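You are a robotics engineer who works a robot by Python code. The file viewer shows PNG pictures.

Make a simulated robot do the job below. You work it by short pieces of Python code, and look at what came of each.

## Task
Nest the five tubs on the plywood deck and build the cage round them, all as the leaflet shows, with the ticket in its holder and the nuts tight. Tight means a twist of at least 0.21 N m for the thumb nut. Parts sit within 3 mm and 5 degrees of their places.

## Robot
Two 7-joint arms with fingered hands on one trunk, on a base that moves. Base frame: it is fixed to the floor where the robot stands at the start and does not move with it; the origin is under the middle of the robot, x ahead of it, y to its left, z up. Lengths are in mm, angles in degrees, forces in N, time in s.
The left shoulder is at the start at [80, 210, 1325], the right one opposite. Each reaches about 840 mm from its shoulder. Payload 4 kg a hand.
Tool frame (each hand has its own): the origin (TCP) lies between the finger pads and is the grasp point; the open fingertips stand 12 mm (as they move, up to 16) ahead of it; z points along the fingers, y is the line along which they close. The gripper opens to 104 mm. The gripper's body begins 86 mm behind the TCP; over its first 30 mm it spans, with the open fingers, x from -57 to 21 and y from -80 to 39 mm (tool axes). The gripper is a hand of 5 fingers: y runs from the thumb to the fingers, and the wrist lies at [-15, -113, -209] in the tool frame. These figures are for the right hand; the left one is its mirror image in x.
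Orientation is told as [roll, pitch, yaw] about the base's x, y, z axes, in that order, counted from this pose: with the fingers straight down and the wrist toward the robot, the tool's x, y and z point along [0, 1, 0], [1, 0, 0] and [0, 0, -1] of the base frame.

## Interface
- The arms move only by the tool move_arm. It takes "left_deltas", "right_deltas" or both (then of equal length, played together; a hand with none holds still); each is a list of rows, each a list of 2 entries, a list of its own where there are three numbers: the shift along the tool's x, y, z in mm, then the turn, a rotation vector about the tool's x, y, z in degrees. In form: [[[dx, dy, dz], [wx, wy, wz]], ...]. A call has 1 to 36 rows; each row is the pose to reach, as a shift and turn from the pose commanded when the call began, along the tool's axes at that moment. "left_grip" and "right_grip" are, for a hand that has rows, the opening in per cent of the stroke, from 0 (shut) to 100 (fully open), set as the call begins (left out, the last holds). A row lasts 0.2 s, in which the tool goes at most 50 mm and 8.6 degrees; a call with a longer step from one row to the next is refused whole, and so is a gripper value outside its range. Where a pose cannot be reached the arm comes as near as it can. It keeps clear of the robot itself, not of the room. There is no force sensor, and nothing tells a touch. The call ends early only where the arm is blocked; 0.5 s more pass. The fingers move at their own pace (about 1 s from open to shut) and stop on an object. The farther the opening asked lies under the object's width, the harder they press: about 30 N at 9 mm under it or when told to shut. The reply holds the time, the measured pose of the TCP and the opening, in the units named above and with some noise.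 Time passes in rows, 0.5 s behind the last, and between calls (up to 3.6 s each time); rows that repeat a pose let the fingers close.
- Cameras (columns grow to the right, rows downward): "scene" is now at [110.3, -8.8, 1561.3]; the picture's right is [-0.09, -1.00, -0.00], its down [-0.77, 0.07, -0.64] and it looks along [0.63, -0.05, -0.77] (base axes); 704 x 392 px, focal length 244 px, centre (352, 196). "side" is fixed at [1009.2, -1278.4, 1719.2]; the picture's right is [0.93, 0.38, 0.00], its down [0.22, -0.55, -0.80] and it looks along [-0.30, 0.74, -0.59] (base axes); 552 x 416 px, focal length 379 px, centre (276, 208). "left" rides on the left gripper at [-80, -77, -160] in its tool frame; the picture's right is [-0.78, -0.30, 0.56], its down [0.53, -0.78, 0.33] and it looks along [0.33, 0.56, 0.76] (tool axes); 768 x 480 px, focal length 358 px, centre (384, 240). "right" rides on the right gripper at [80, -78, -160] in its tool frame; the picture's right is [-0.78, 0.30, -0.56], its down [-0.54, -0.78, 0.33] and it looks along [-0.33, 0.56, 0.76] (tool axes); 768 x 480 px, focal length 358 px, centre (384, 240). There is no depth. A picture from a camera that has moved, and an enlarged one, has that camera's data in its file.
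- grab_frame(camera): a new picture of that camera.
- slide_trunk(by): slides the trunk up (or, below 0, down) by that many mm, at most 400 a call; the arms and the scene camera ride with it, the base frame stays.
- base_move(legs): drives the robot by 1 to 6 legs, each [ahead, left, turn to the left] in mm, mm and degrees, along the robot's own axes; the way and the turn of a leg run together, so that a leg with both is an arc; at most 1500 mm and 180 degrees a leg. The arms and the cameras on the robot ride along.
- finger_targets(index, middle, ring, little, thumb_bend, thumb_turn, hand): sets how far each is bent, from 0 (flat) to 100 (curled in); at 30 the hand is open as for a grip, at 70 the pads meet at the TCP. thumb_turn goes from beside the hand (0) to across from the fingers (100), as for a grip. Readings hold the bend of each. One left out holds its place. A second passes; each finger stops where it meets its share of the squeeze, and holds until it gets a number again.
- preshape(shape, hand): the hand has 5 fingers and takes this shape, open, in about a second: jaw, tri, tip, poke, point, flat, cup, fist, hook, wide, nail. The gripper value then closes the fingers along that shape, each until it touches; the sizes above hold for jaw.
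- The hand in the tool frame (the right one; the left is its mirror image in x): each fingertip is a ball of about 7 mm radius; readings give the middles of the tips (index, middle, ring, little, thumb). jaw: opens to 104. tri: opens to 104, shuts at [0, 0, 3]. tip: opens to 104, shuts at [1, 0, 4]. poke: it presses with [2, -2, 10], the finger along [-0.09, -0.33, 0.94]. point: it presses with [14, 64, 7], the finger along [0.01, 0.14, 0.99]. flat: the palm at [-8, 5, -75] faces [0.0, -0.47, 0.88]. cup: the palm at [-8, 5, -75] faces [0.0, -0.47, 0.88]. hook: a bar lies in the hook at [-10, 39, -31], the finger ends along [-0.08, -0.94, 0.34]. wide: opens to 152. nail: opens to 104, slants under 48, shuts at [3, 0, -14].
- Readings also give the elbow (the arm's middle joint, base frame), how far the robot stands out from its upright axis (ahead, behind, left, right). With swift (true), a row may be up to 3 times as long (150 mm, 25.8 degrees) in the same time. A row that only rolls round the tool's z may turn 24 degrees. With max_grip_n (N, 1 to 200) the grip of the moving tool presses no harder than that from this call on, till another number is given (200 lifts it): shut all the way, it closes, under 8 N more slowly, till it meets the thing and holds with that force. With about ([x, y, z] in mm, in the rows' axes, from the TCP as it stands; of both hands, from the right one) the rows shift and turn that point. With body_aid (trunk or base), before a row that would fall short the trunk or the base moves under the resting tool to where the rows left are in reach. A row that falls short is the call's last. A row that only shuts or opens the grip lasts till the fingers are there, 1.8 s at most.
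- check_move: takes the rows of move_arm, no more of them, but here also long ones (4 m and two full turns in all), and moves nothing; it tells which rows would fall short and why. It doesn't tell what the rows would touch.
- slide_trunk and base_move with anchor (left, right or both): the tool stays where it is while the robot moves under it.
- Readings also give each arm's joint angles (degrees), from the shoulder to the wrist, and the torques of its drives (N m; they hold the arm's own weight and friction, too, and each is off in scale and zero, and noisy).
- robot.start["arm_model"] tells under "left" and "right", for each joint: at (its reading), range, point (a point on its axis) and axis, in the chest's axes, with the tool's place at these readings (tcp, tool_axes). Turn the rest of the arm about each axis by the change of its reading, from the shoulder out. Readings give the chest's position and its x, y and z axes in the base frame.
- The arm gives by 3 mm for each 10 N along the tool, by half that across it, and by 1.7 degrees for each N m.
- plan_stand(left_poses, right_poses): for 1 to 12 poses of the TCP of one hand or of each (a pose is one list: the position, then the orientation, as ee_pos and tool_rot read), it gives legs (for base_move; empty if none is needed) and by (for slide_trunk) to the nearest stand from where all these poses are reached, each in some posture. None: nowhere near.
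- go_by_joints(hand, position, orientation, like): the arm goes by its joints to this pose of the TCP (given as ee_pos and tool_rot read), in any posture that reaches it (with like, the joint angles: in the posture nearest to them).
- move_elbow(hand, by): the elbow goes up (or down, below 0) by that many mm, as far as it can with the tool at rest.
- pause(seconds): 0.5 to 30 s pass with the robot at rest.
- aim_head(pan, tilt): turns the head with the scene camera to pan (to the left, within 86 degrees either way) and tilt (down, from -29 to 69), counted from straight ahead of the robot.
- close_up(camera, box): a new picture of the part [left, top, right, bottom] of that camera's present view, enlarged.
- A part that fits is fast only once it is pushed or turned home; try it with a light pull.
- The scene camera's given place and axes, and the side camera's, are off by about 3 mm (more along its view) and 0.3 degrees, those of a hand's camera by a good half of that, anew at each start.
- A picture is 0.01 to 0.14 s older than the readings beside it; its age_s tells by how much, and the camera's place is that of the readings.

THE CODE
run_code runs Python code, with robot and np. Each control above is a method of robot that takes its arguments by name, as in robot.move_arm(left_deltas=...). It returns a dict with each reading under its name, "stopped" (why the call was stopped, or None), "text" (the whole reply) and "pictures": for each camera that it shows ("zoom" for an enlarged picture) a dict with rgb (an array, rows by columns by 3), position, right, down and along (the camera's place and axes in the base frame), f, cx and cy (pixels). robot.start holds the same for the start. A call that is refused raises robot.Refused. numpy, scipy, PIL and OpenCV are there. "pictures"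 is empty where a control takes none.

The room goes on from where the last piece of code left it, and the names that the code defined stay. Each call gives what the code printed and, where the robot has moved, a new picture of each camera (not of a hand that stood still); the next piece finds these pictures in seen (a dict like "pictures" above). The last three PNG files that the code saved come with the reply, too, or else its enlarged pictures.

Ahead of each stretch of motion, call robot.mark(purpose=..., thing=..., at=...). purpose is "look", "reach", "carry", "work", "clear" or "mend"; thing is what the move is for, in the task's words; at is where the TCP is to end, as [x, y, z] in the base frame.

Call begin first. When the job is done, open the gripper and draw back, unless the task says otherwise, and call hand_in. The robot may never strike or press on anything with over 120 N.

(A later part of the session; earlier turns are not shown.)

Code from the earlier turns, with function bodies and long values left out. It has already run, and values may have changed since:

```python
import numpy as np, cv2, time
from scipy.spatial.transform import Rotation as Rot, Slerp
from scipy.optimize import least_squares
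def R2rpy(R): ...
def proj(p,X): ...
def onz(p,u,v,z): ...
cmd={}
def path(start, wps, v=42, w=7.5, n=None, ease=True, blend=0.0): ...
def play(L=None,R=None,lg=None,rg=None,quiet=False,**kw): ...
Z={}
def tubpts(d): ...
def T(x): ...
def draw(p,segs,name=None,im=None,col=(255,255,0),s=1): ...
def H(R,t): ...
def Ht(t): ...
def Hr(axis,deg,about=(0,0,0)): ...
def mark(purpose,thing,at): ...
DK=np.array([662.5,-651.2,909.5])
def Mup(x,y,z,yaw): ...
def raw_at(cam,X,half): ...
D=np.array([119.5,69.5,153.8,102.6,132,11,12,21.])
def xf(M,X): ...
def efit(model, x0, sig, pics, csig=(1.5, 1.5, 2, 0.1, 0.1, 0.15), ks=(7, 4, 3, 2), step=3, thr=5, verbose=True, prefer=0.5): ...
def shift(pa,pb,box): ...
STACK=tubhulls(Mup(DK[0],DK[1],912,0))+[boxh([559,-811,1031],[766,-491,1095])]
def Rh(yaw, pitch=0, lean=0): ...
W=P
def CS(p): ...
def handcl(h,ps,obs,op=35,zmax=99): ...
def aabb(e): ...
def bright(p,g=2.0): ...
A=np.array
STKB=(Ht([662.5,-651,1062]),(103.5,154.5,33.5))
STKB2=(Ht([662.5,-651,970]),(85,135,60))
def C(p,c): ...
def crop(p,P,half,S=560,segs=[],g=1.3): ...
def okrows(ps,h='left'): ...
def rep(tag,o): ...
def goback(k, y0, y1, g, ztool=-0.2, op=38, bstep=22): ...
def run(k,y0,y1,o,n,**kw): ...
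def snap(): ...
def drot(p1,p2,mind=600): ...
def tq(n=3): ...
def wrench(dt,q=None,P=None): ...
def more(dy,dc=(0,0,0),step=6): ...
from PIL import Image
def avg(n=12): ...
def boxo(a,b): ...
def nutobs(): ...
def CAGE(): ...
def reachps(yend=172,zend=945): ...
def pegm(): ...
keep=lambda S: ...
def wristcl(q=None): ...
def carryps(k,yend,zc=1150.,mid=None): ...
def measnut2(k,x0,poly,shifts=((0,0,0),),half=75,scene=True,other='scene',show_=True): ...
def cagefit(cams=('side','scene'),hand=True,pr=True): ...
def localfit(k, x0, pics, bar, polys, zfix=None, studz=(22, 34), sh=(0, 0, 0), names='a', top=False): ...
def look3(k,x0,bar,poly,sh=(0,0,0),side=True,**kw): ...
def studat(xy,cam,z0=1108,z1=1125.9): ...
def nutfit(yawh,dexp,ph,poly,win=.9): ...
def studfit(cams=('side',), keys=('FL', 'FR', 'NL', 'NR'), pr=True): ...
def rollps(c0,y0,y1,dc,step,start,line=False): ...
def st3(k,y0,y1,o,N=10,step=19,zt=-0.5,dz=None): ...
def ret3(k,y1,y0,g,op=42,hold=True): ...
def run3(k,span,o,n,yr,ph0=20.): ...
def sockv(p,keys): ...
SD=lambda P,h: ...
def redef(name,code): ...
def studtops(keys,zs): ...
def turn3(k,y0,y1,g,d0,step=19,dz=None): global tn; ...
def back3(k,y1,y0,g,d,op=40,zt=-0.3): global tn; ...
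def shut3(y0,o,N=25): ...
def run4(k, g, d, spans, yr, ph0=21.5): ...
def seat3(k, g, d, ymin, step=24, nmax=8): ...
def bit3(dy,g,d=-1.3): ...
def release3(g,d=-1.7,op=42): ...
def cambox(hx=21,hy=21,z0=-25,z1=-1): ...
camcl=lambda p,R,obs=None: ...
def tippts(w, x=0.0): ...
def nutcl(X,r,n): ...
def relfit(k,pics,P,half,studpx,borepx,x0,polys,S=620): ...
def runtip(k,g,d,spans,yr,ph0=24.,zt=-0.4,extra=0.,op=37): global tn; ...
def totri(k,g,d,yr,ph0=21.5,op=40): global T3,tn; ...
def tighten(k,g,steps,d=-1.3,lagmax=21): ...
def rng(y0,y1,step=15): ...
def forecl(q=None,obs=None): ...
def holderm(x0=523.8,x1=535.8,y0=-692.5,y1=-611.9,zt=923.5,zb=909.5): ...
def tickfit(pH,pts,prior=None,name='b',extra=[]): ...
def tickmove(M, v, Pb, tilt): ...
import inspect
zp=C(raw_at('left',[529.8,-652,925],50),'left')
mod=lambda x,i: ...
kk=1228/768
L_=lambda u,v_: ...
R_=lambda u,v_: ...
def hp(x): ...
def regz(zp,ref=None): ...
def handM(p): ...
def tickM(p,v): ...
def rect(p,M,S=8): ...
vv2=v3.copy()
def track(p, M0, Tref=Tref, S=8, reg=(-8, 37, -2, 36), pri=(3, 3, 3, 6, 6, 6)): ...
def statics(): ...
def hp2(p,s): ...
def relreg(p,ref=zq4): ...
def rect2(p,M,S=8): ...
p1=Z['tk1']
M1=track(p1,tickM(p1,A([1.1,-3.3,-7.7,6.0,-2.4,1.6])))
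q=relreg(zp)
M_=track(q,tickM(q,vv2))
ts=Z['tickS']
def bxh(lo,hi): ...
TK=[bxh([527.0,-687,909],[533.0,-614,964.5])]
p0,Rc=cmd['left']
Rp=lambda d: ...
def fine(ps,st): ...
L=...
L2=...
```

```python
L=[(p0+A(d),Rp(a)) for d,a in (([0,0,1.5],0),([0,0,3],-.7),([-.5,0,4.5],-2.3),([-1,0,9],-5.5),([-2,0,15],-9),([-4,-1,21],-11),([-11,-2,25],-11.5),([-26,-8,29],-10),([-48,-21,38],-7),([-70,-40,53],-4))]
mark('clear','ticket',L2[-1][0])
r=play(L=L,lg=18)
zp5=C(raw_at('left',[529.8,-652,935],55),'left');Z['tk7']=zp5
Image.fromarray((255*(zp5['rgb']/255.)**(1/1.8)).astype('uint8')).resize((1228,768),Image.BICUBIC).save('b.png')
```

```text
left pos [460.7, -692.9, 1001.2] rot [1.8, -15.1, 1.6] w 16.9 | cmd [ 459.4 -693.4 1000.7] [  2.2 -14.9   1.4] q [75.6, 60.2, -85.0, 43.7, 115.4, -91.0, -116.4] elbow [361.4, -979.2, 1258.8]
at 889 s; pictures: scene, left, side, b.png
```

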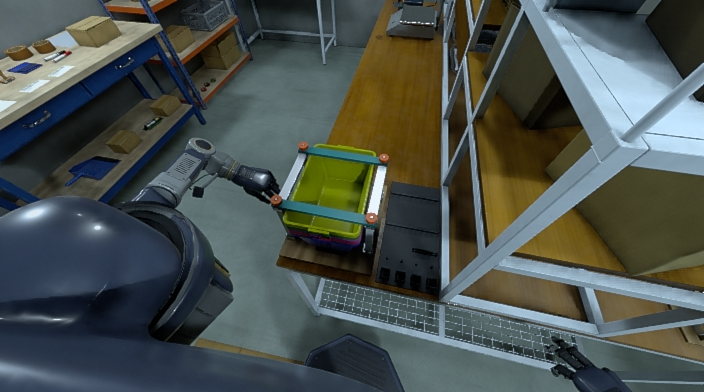

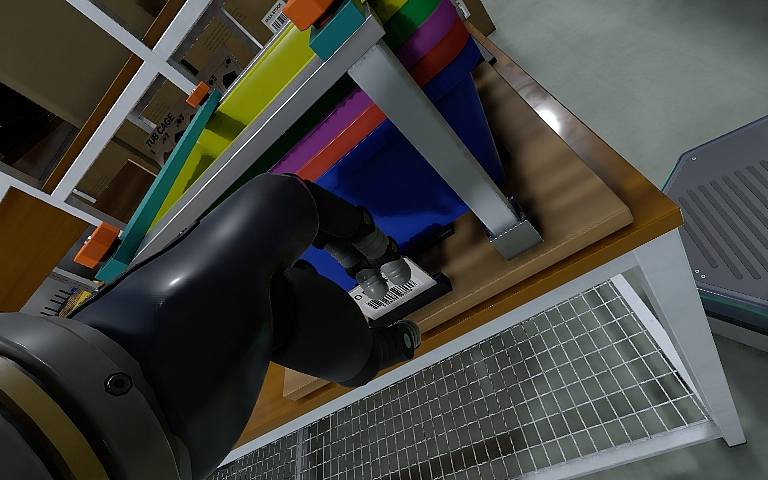

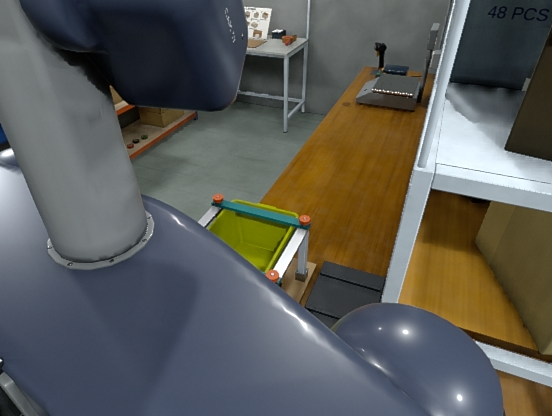

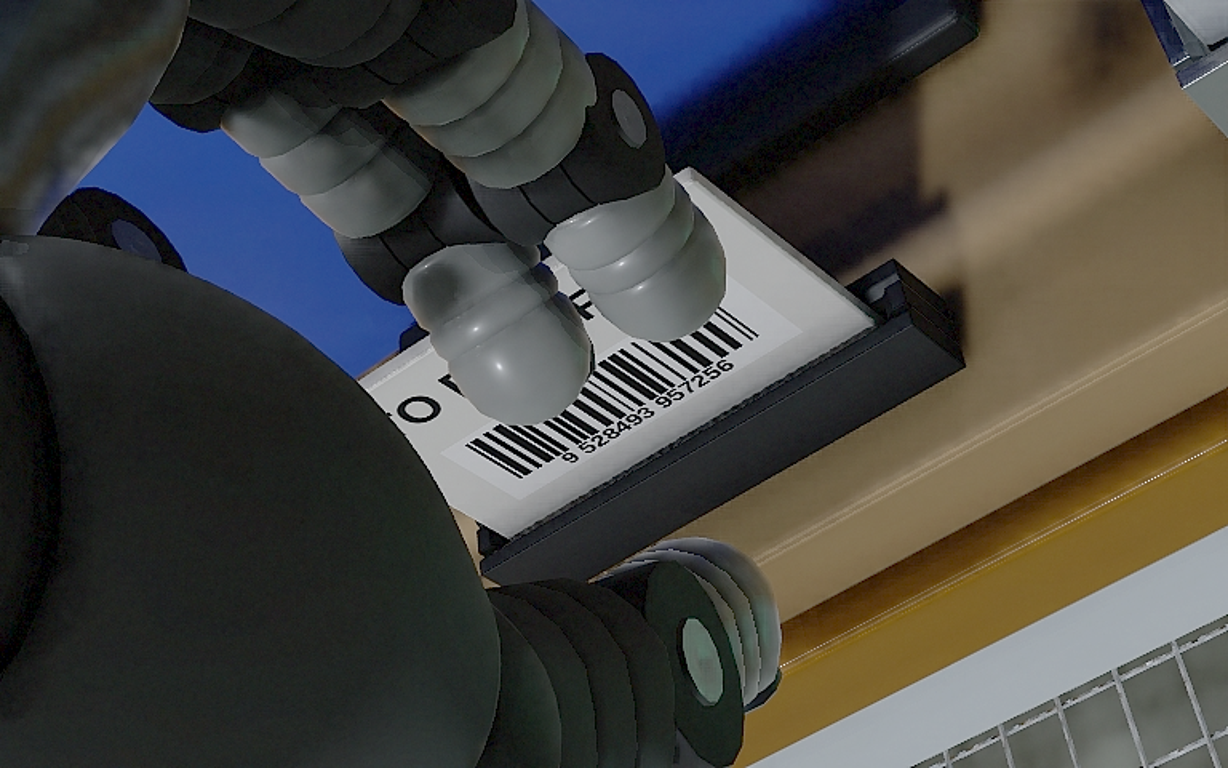

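```python
hm=holderm(x0=523.4,x1=535.2,y0=-691.3,y1=-610.8,zt=923.6,zb=909.8)
ob=A([(910,312),(965,366),(893,259),(482,574)])/kk;Pm=A([[523.4,-691.3,923.6],[523.4,-691.3,909.8],[535.2,-691.3,923.6],[523.4,-610.8,923.6]])
def camx(p,x):
    q=dict(p);Rr=Rot.from_rotvec(np.radians(x[3:])).as_matrix();q['position']=p['position']+x[:3]
    for k_ in('right','down','along'): q[k_]=Rr@p[k_]
    return q
f=least_squares(lambda x:np.r_[(proj(camx(zp5,x),Pm)-ob).ravel(),x/A([3,3,3,.2,.2,.2])],np.zeros(6));print(f.x.round(2),f.fun[:8].round(1));q7=camx(zp5,f.x)
def tkM(x): return H(Rh(0,-x[2])@Rot.from_rotvec([0,np.radians(x[3]),0]).as_matrix(),[x[0],x[1],x[4]])
def tkmod(x,i=0):
    M=tkM(x);Wd,Ht_=x[5],x[6];f_=-1.15
    L=[A([[-Wd/2,f_,-Ht_+2],[-Wd/2,f_,-16]]),A([[-Wd/2,-f_,-Ht_+2],[-Wd/2,-f_,-18]]),A([[Wd/2,f_,-26],[Wd/2,f_,-14]]),A([[Wd/2-14,-f_,-Ht_],[Wd/2-5,-f_,-Ht_]])]
    return [xf(M,S) for S in L]
# picks: top -y corner (back), side edge at the mouth, +y side edge, top edge near +y
def dl(p,S,pt):
    a,b=proj(p,S);n=A([-(b-a)[1],(b-a)[0]]);n/=np.linalg.norm(n);return (A(pt)/kk-a)@n
def res(x):
    L=tkmod(x);M=tkM(x)
    return np.r_[proj(q7,xf(M,A([[-x[5]/2,1.15,-x[6]]])))[0]-A([690,167])/kk,dl(q7,L[1],(850,290)),dl(q7,L[2],(452,507)),dl(q7,L[2],(507,539)),dl(q7,L[3],(380,366)),(x-A([529.3,-651,0,0,909.8,70,52]))/A([.6,1,6,.2,.01,.5,2])]
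f=least_squares(res,[529.3,-651,0,0,909.8,70,52]);print(f.x.round(2),f.fun.round(1))
x,pp,sd=efit(tkmod,f.x,[.6,1,3,.2,.01,.5,2],[q7],csig=(.001,)*6,ks=(3,2),step=.5);print(x.round(2),sd.round(2))
Mt_=tkM(x)@Ht([0,0,-x[6]])
draw(bright(q7,1.6),tkmod(x)+hm,'a.png',s=1.7)
Image.fromarray(np.hstack([rect2(q7,Mt_),rect2(p1,M1)])).save('c.png')
```

```text
[-2.1 -0.3  1.   0.  -0.1 -0. ] [ 1.   4.5 -0.3 -2.7 -0.4 -1.8 -0.3 -0.1]
[ 529.4 -650.2    0.6    0.1  909.8   69.9   55. ] [-0.2 -1.3 -0.3 -0.3  0.3  1.4  0.2  0.8  0.1  0.5  0.  -0.3  1.5]
n [170] of [186] med px 0.09 cam [[0.0, 0.0, -0.0, -0.0, 0.0, -0.0]]
[ 529.5 -650.1    0.4    0.1  909.8   69.6   55. ] [0.5 0.4 0.5 0.2 0.  0.2 0.6]
at 889 s; pictures: a.png, c.png
```

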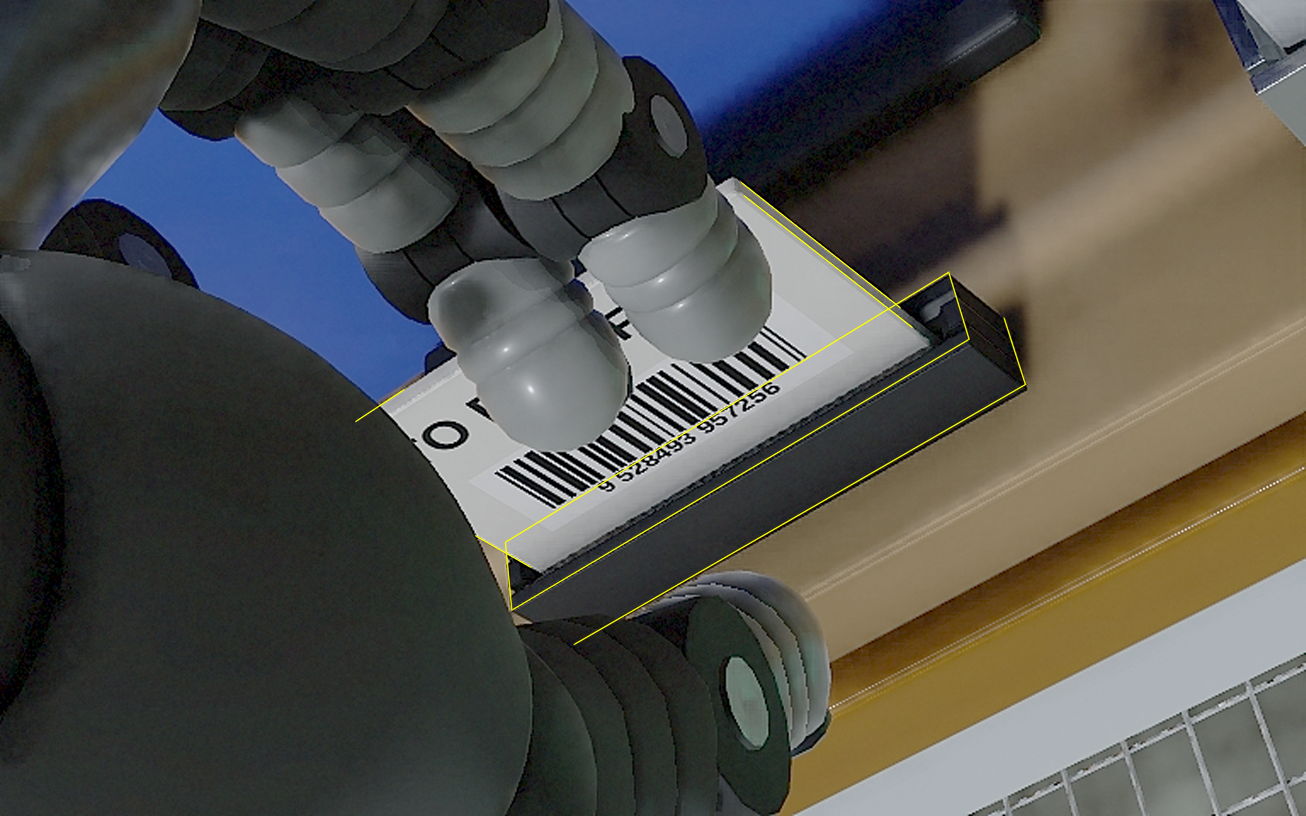

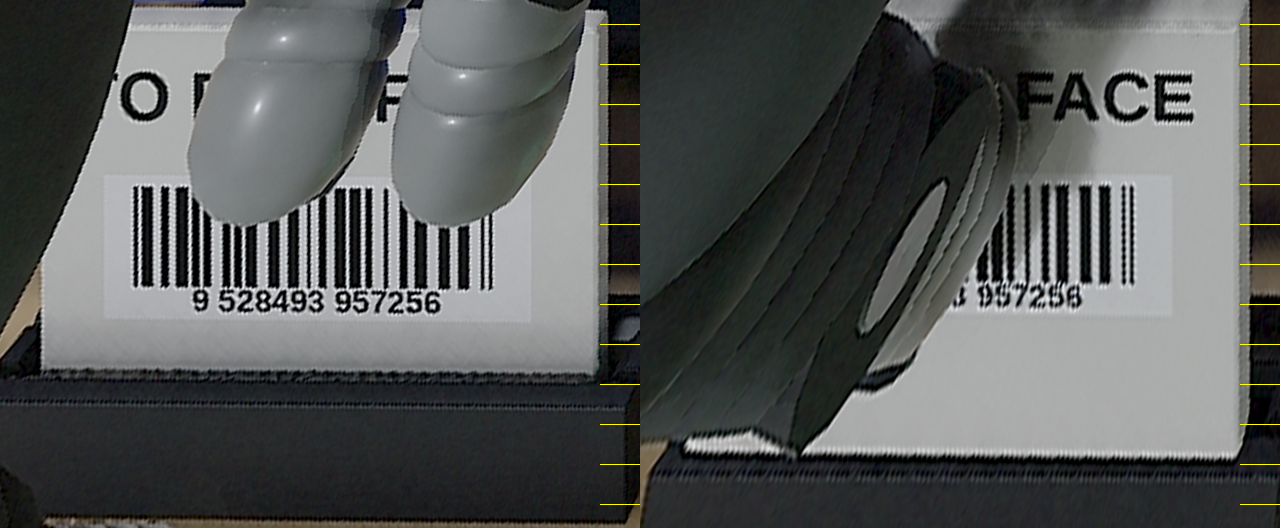

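```python
print(okrows(L2))
r=play(L=L2,lg=100)
pl=C(robot.grab_frame(camera='left')['pictures']['left'],'left');Z['fin_l']=pl
Image.fromarray(draw(bright(pl,1.4),[],s=1.7)).save('a.png')
pc=raw_at('scene',[680,-650,1020],230);Z['fin_c']=pc
Image.fromarray(draw(pc,[],s=1.9)).save('b.png')
pd_=raw_at('side',[690,-650,1080],200);Z['fin_s']=pd_
Image.fromarray(draw(pd_,[],s=1.9)).save('c.png')
```

```text
True
left pos [419.5, -778.9, 1082.5] rot [2.3, -9.2, 1.6] w 96.8 | cmd [ 418.4 -777.4 1079.7] [ 2.3 -9.   1.4] q [98.0, 66.7, -87.7, 70.3, 112.9, -95.2, -106.6] elbow [330.4, -1080.8, 1289.6]
at 895 s; pictures: scene, left, side, a.png, b.png, c.png
```

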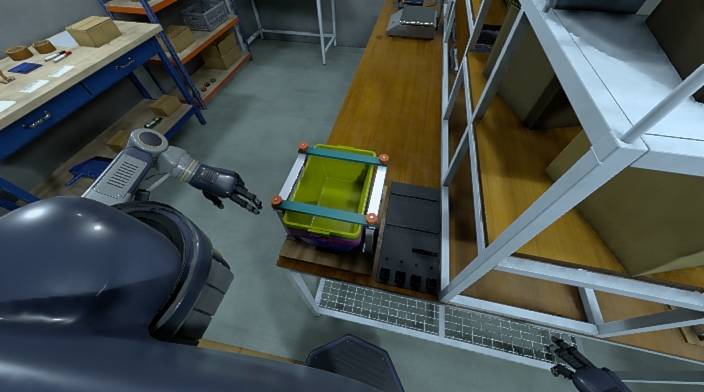

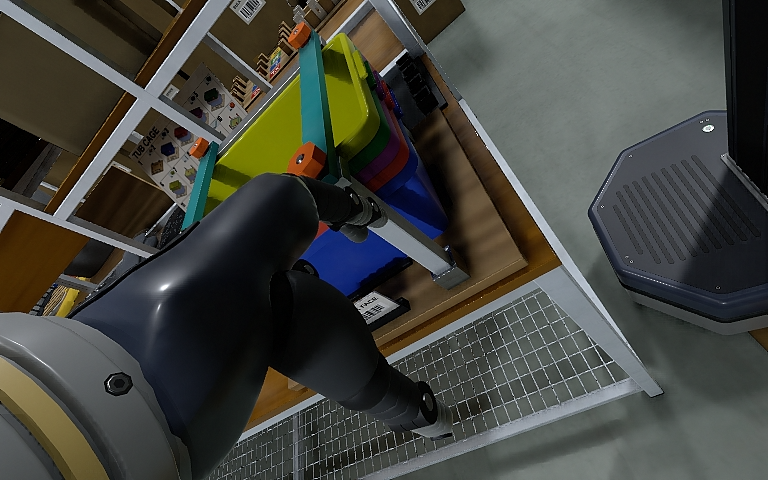

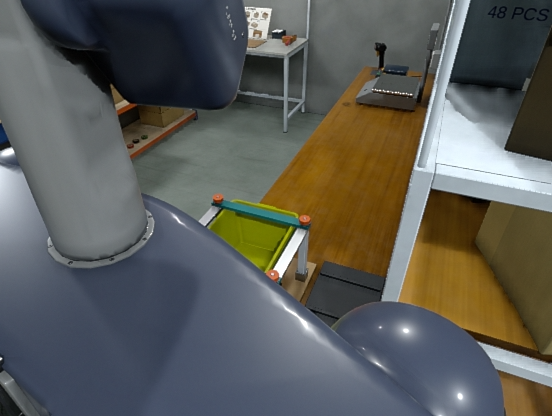

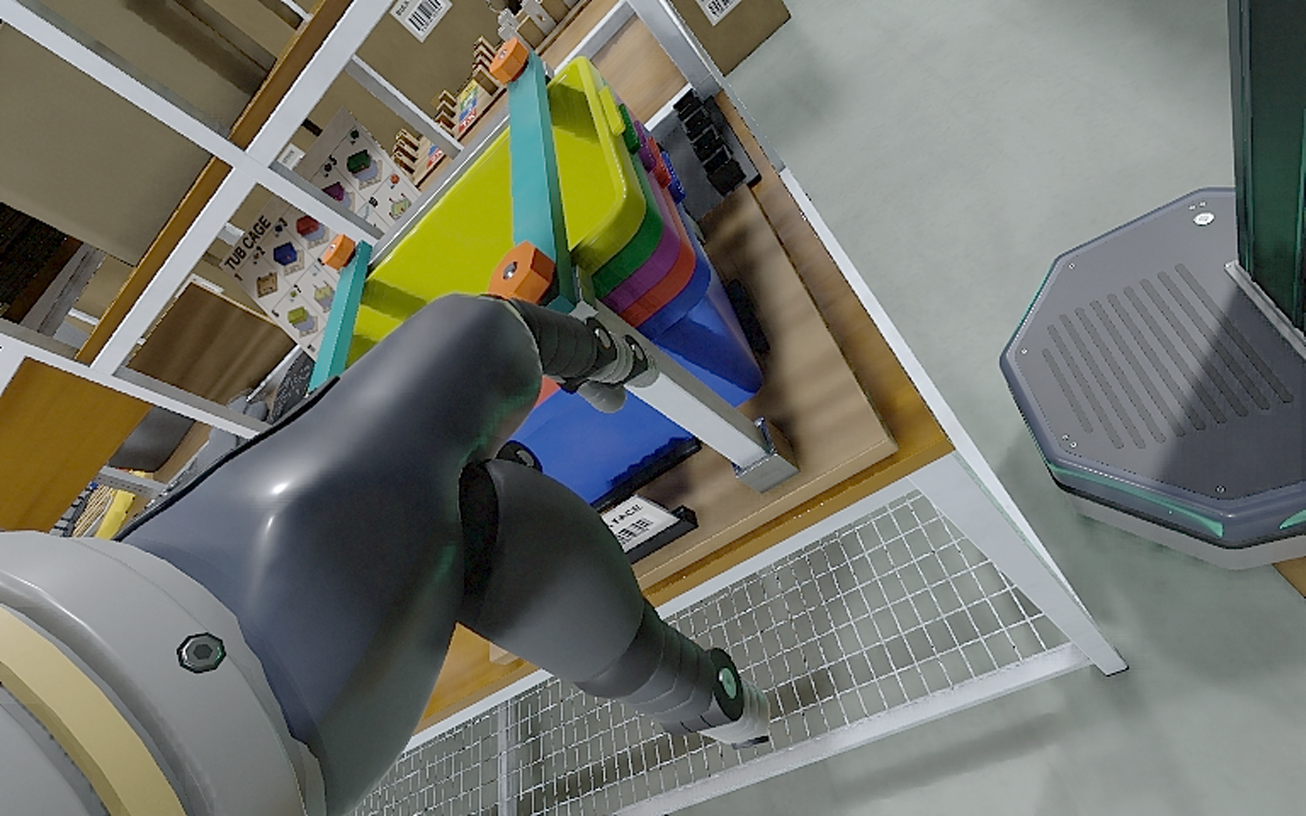

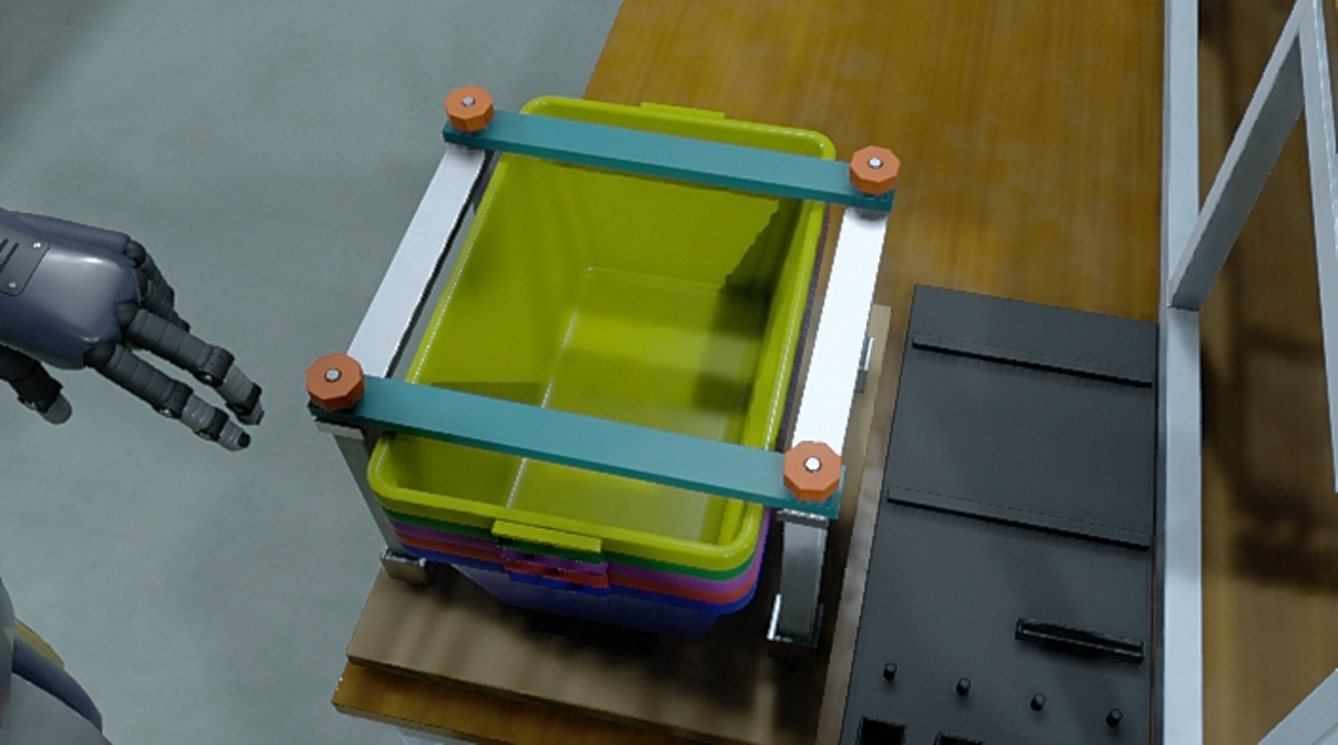

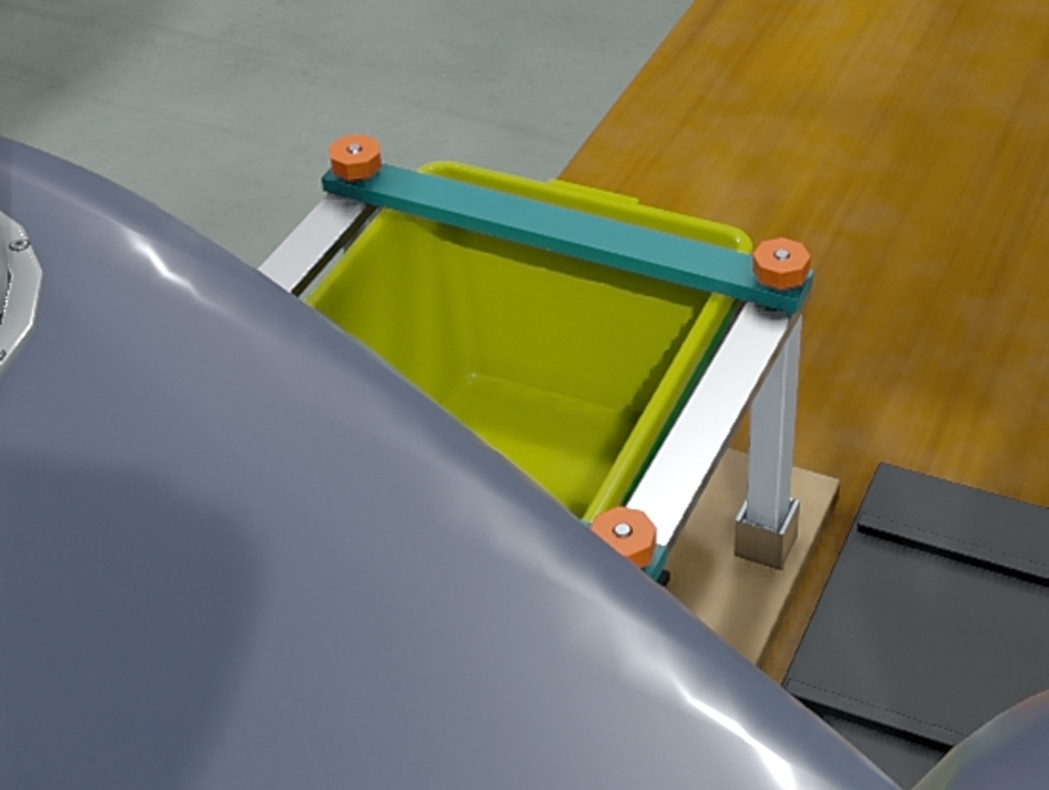

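```python
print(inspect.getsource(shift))
for k_ in ('k_side','f_side','f_side2','f_side_b','sR','m_s','m_s2'):
    p=Z[k_];print(k_,p['rgb'].shape,round(p['f']),round(p['cx']),round(p['cy']),proj(p,A([720,-560,1092.])).round())
try:
    im=studfit(keys=('NL','FL'));Image.fromarray(im).save('c.png')
except Exception as e: print(e)
z_=robot.close_up(camera='left',box=[100,50,292,200])['pictures']['zoom']
im=(255*(z_['rgb']/255.)**(1/1.8)).astype('uint8');im=Image.fromarray(im).resize((im.shape[1]*3//2,im.shape[0]*3//2),Image.BICUBIC).rotate(-48,expand=True,resample=Image.BICUBIC);im.save('a.png')
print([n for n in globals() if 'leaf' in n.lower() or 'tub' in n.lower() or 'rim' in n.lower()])
```

```text
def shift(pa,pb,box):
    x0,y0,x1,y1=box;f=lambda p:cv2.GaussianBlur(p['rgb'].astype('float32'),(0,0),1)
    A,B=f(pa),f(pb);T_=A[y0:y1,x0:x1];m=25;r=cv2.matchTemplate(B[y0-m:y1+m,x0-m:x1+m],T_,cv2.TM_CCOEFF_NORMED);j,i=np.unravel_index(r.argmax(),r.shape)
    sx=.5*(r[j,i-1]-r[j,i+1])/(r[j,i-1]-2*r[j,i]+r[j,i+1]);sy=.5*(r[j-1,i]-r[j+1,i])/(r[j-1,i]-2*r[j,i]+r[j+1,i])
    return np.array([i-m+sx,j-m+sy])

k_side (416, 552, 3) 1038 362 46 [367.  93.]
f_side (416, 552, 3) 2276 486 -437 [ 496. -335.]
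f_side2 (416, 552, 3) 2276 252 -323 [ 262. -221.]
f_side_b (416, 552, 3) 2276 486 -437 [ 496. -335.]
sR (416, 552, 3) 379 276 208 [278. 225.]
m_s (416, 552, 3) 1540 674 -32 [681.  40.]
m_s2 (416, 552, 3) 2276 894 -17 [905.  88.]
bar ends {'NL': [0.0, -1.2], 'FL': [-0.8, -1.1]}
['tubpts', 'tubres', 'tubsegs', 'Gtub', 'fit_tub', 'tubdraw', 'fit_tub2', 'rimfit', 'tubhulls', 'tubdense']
at 900 s; pictures: c.png, a.png
```

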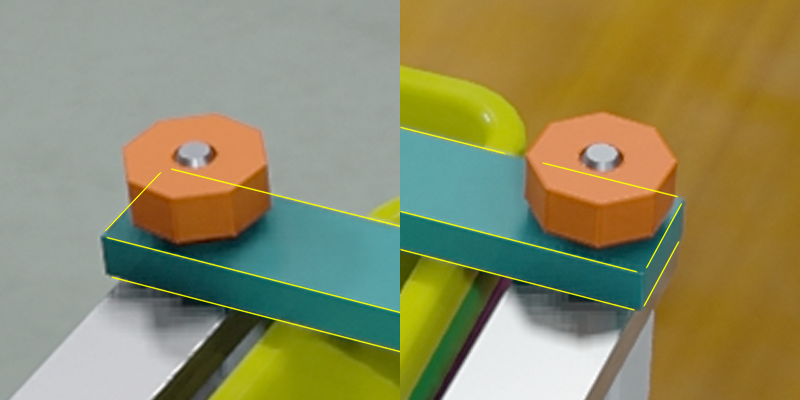

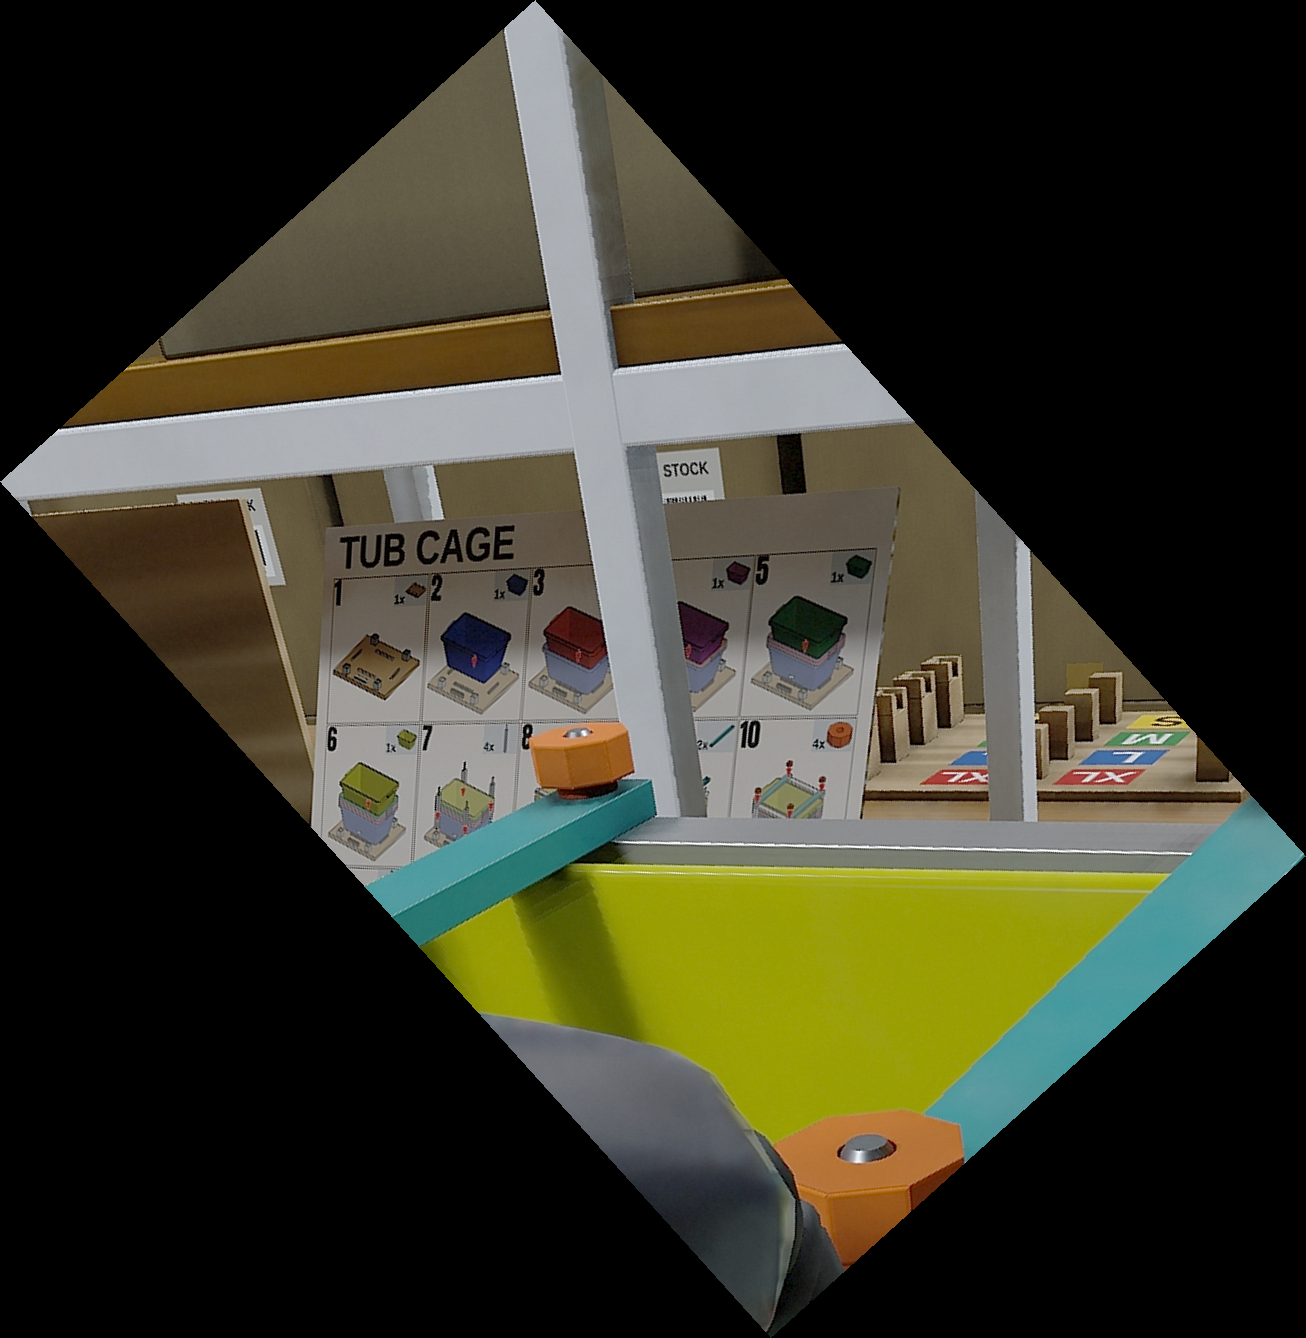

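```python
print({k:v.round(1).tolist() for k,v in W.items()}); print(STKB,STKB2)
print([aabb(e) for e in STACK])
pk=Z['k_side'];pn=robot.close_up(camera='side',box=[144,191,345,343])['pictures']['zoom'];print(pn['f'],pn['cx'],pn['cy'])
Image.fromarray(np.hstack([draw(pk,[],s=1.3),draw(pn,[],s=1.3)])).save('a.png')
```

```text
{'t10': [851.2, -456.6, 914.2], 't11': [850.1, -709.0, 914.2], 't20': [885.9, -463.5, 914.2], 't21': [884.8, -715.9, 914.2], 's10': [933.8, -466.5, 914.2], 's11': [932.9, -677.0, 914.2], 's20': [993.1, -470.6, 914.2], 's21': [992.1, -681.1, 914.2], 'n0': [886.1, -785.3, 911.4], 'n1': [895.6, -761.4, 911.4], 'n2': [950.9, -776.8, 911.4], 'n3': [987.8, -761.5, 911.4], 'NL': [536.7, -545.8, 1126.9], 'NR': [535.9, -756.4, 1126.9], 'FL': [788.6, -546.2, 1126.9], 'FR': [787.6, -756.4, 1126.9]}
(array([[   1. ,    0. ,    0. ,  662.5],
       [   0. ,    1. ,    0. , -651. ],
       [   0. ,    0. ,    1. , 1062. ],
       [   0. ,    0. ,    0. ,    1. ]]), (103.5, 154.5, 33.5)) (array([[   1. ,    0. ,    0. ,  662.5],
       [   0. ,    1. ,    0. , -651. ],
       [   0. ,    0. ,    1. ,  970. ],
       [   0. ,    0. ,    0. ,    1. ]]), (85, 135, 60))
[None, None, (array([ 559., -811., 1031.]), array([ 766., -491., 1095.]))]
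1038.1 362.2 46.5
at 902 s; pictures: a.png
```

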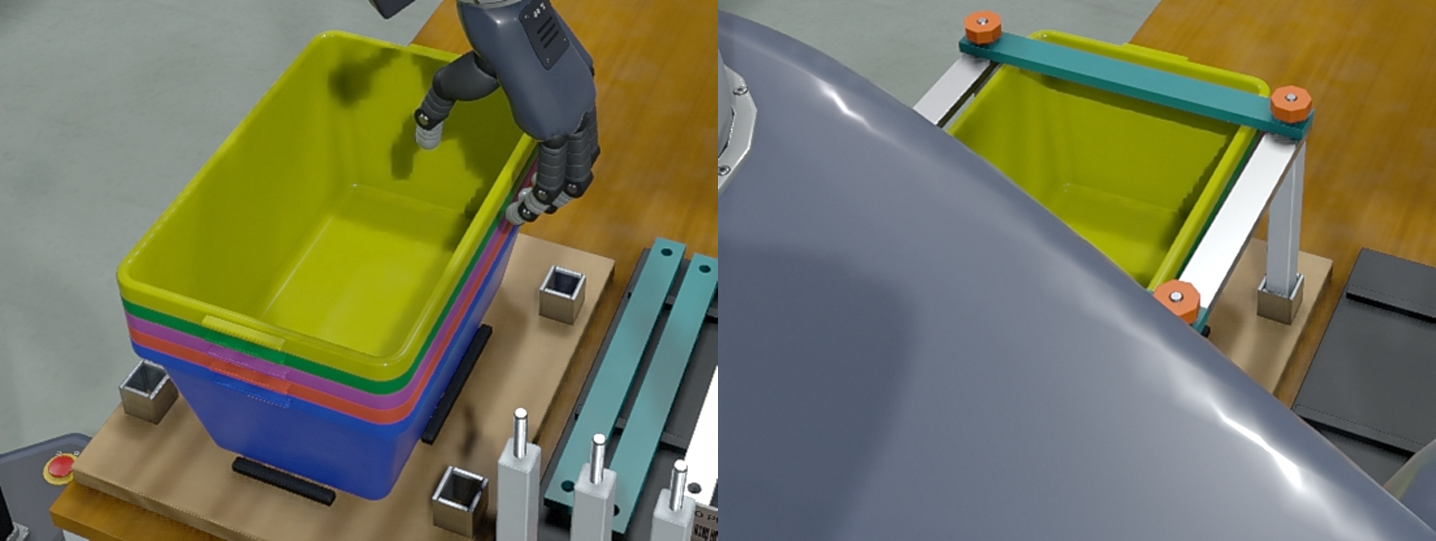

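```python
print(D,DK)
pc=CS(Z['fin_c']);s_=1.9
ob=A([(468,102),(333,375),(875,162),(812,464)])/s_;Pm=A([W[k] for k in('NL','NR','FL','FR')])
f=least_squares(lambda x:np.r_[(proj(camx(pc,x),Pm)-ob).ravel()*2,x/A([10,10,6,.4,.4,.7])],np.zeros(6));print(f.x.round(2),(f.fun[:8]/2).round(1));qc=camx(pc,f.x)
X=tubpts(D);print(X[[0,20,40]],X[40:].max(0))
def rim(x,k=40):
    d=D.copy();d[2]+=x[3];d[3]+=x[4];M=Mup(DK[0]+x[0],DK[1]+x[1],1093.5-D[4],x[2]);P=xf(M,tubpts(d)[k:k+20]);return np.vstack([P,P[:1]])
draw(qc,[rim(np.zeros(5)),rim(np.zeros(5),20)]+sockv(qc,['NR','FR']),'a.png',s=1.9)
for box in ((228,20,262,40),(262,130,290,160),(420,185,480,250)):
    try: s=shift(pk,pn,(box[0],max(box[1],25),box[2],box[3]));print(box,s.round(2),(s/1038*1100).round(1))
    except Exception as e: print(e)
```

```text
[119.5  69.5 153.8 102.6 132.   11.   12.   21. ] [ 662.5 -651.2  909.5]
[ 2.9 -0.7  1.2  0.   0.1  0. ] [ 0.1 -0.3 -0.1  0.3 -0.1  0.3  0.1 -0.2]
[[119.5  57.5   0. ]
 [153.8  81.6 121. ]
 [153.8  81.6 132. ]] [159.8 102.6 132. ]
(228, 20, 262, 40) [ 4.1 -7. ] [ 4.4 -7.5]
(262, 130, 290, 160) [-3.5 -0.4] [-3.7 -0.4]
(420, 185, 480, 250) [0.2 0.3] [0.2 0.3]
at 902 s; pictures: a.png
```

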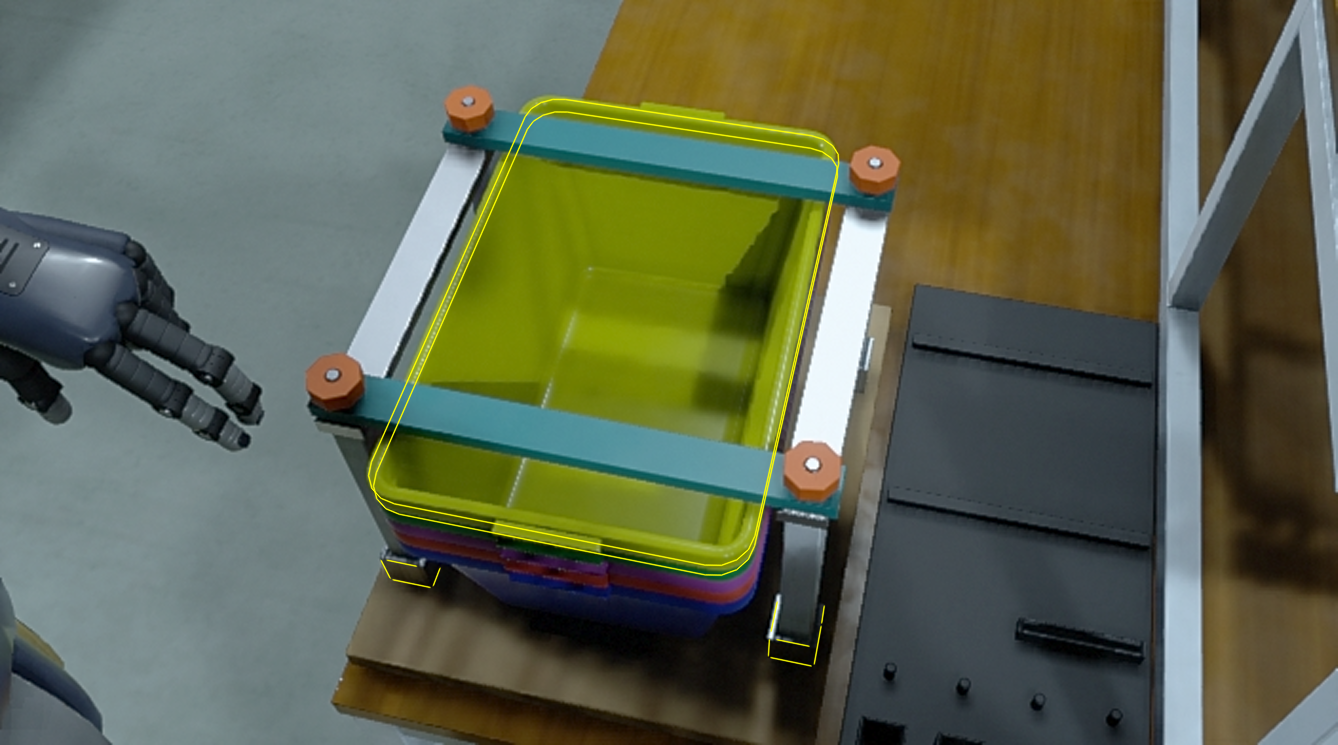

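```python
def ymask(p):
    im=p['rgb'].astype(float);r_,g_,b_=im[...,0],im[...,1],im[...,2]
    return np.clip((np.minimum(g_,r_*1.25)-b_)/(g_+20)*1.3,0,1)*np.clip((g_/(r_+1)-.8)/.12,0,1)
def rimE(x,segs):
    a,b=153.8+x[3],102.6+x[4];M=H(Rot.from_euler('z',x[2],degrees=True).as_matrix(),[DK[0]+x[0],DK[1]+x[1],0]);o=[]
    for kind,t0_,t1_,z in segs:
        o.append(xf(M,A({'L':[[-b,t0_,z],[-b,t1_,z]],'R':[[b,t0_,z],[b,t1_,z]],'F':[[t0_,a,z],[t1_,a,z]],'N':[[t0_,-a,z],[t1_,-a,z]]}[kind])))
    return o
zt=1091.5;zb_=1082.5
def fitr(p,segs,nm,free=.01):
    x,pp,sd=efit(lambda x,i:rimE(x,segs),np.zeros(5),[3,3,.5,free,free],[p],csig=(.001,)*6,ks=(5,3,2),step=1,verbose=False);print(nm,x.round(2).tolist(),sd.round(2).tolist());return x,draw(p,rimE(x,segs),s=1.3)
common=[('F',-80,-30,zt),('L',45,80,zt)]
xk,i1=fitr(dict(pk),common,'k common');xn,i2=fitr(dict(pn),common,'now common');print('now - k',(xn-xk).round(2))
pkz=dict(pk);pf=Z['f_side']
near=[('L',-130,-90,zt),('N',-80,-30,zb_),('N',30,80,zb_),('R',-130,-60,zb_)]
xk2,_=fitr(pkz,near,'k near');xf2,_=fitr(dict(pf),near,'f near');print('f - k',(xf2-xk2).round(2))
xb2,_=fitr(dict(Z['f_side_b']),near,'f_b near')
segs=[('F',-80,-30,zt),('F',30,80,zt),('L',-60,70,zt),('N',-80,-30,zb_),('N',30,80,zb_),('R',-70,80,zb_+4)]
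xs_,i3=fitr(qc,segs,'scene',free=1.)
Image.fromarray(np.hstack([i1,i2])).save('a.png');Image.fromarray(i3).save('b.png')
```

```text
k common [-0.08, 2.88, -0.01, 0.0, 0.0] [0.55, 0.53, 0.44, 0.01, 0.01]
now common [-4.41, 2.43, 0.21, 0.0, 0.0] [0.62, 0.54, 0.45, 0.01, 0.01]
now - k [-4.3 -0.5  0.2 -0.   0. ]
k near [1.69, 1.75, 0.37, -0.0, 0.0] [0.28, 0.14, 0.13, 0.01, 0.01]
f near [-0.01, 2.08, 0.38, -0.0, 0.0] [3.0, 0.13, 0.14, 0.01, 0.01]
f - k [-1.7  0.3  0.  -0.  -0. ]
f_b near [-0.01, 2.08, 0.38, -0.0, -0.0] [3.0, 0.14, 0.14, 0.01, 0.01]
scene [0.66, 0.3, 0.76, -1.66, -2.24] [0.1, 0.15, 0.09, 0.15, 0.1]
at 902 s; pictures: a.png, b.png
```

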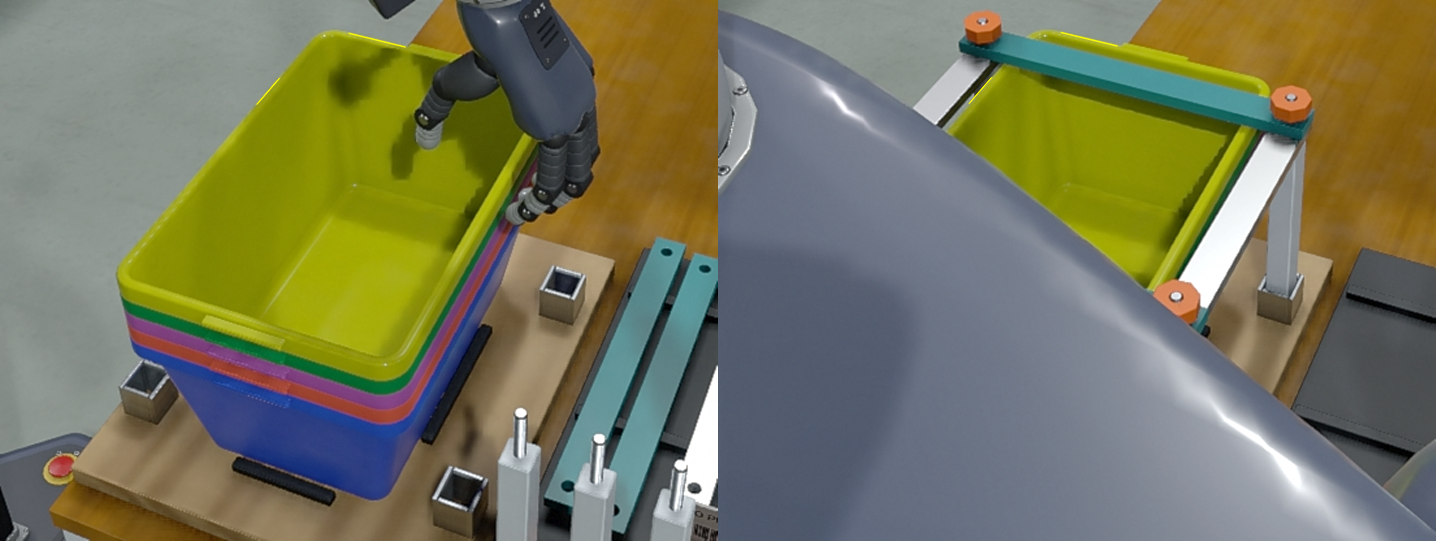

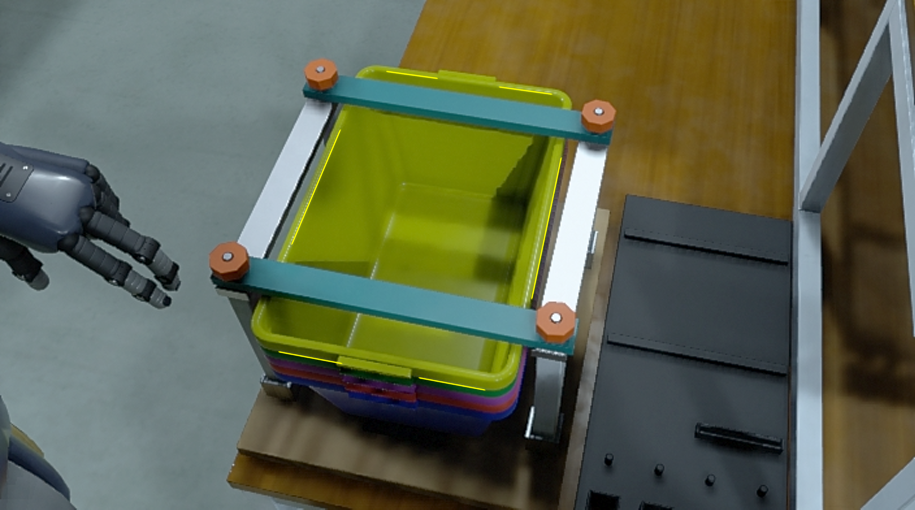

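```python
def towarp(p,q):
    k_=q['f']/p['f'];Mx=np.float32([[k_,0,q['cx']-p['cx']*k_+.5*k_-.5],[0,k_,q['cy']-p['cy']*k_+.5*k_-.5]]);o=dict(q);o.pop('_g',None);o['rgb']=cv2.warpAffine(p['rgb'],Mx,q['rgb'].shape[1::-1],flags=cv2.INTER_CUBIC);return o
for nm in ('k_side','f_side_b','m_s'):
    o=towarp(Z[nm],pf);out=[]
    for box,z in(((290,270,375,325),910),((35,185,80,235),910),((290,70,390,190),1060)):
        try:
            s=shift(pf,o,box);c=((box[0]+box[2])/2,(box[1]+box[3])/2);out.append((onz(pf,c[0]+s[0],c[1]+s[1],z)-onz(pf,*c,z)).round(2).tolist())
        except Exception as e: out.append(None)
    print(nm,out)
ims=[];ZS=[]
for P in ([560,-570,1092],[765,-570,1092],[560,-735,1092],[765,-735,1092]):
    z_=CS(raw_at('scene',P,45));z_=camx(z_,f.x);ZS.append(z_)
    q_,im=crop(z_,A(P,float),48,S=600,segs=rimE(np.zeros(5),[('L',-130,130,1091.1),('R',-130,130,1086)]),g=1.3);ims.append(im)
Image.fromarray(np.vstack([np.hstack(ims[:2]),np.hstack(ims[2:])])).save('a.png');print(qc['position'])
```

```text
k_side [[-0.08, 0.1, -0.0], [-0.02, 0.16, 0.0], [-0.0, -0.02, 0.0]]
f_side_b [[0.0, -0.0, 0.0], [0.0, 0.01, 0.0], [-0.0, -0.01, 0.0]]
code118:5: RuntimeWarning: invalid value encountered in scalar divide
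  sx=.5*(r[j,i-1]-r[j,i+1])/(r[j,i-1]-2*r[j,i]+r[j,i+1]);sy=.5*(r[j-1,i]-r[j+1,i])/(r[j-1,i]-2*r[j,i]+r[j+1,i])
m_s [[nan, nan, nan], [-7.57, 3.22, 0.0], [-9.96, 0.12, 0.0]]
[  812.9 -1068.3  1646.8]
at 908 s; pictures: a.png
```

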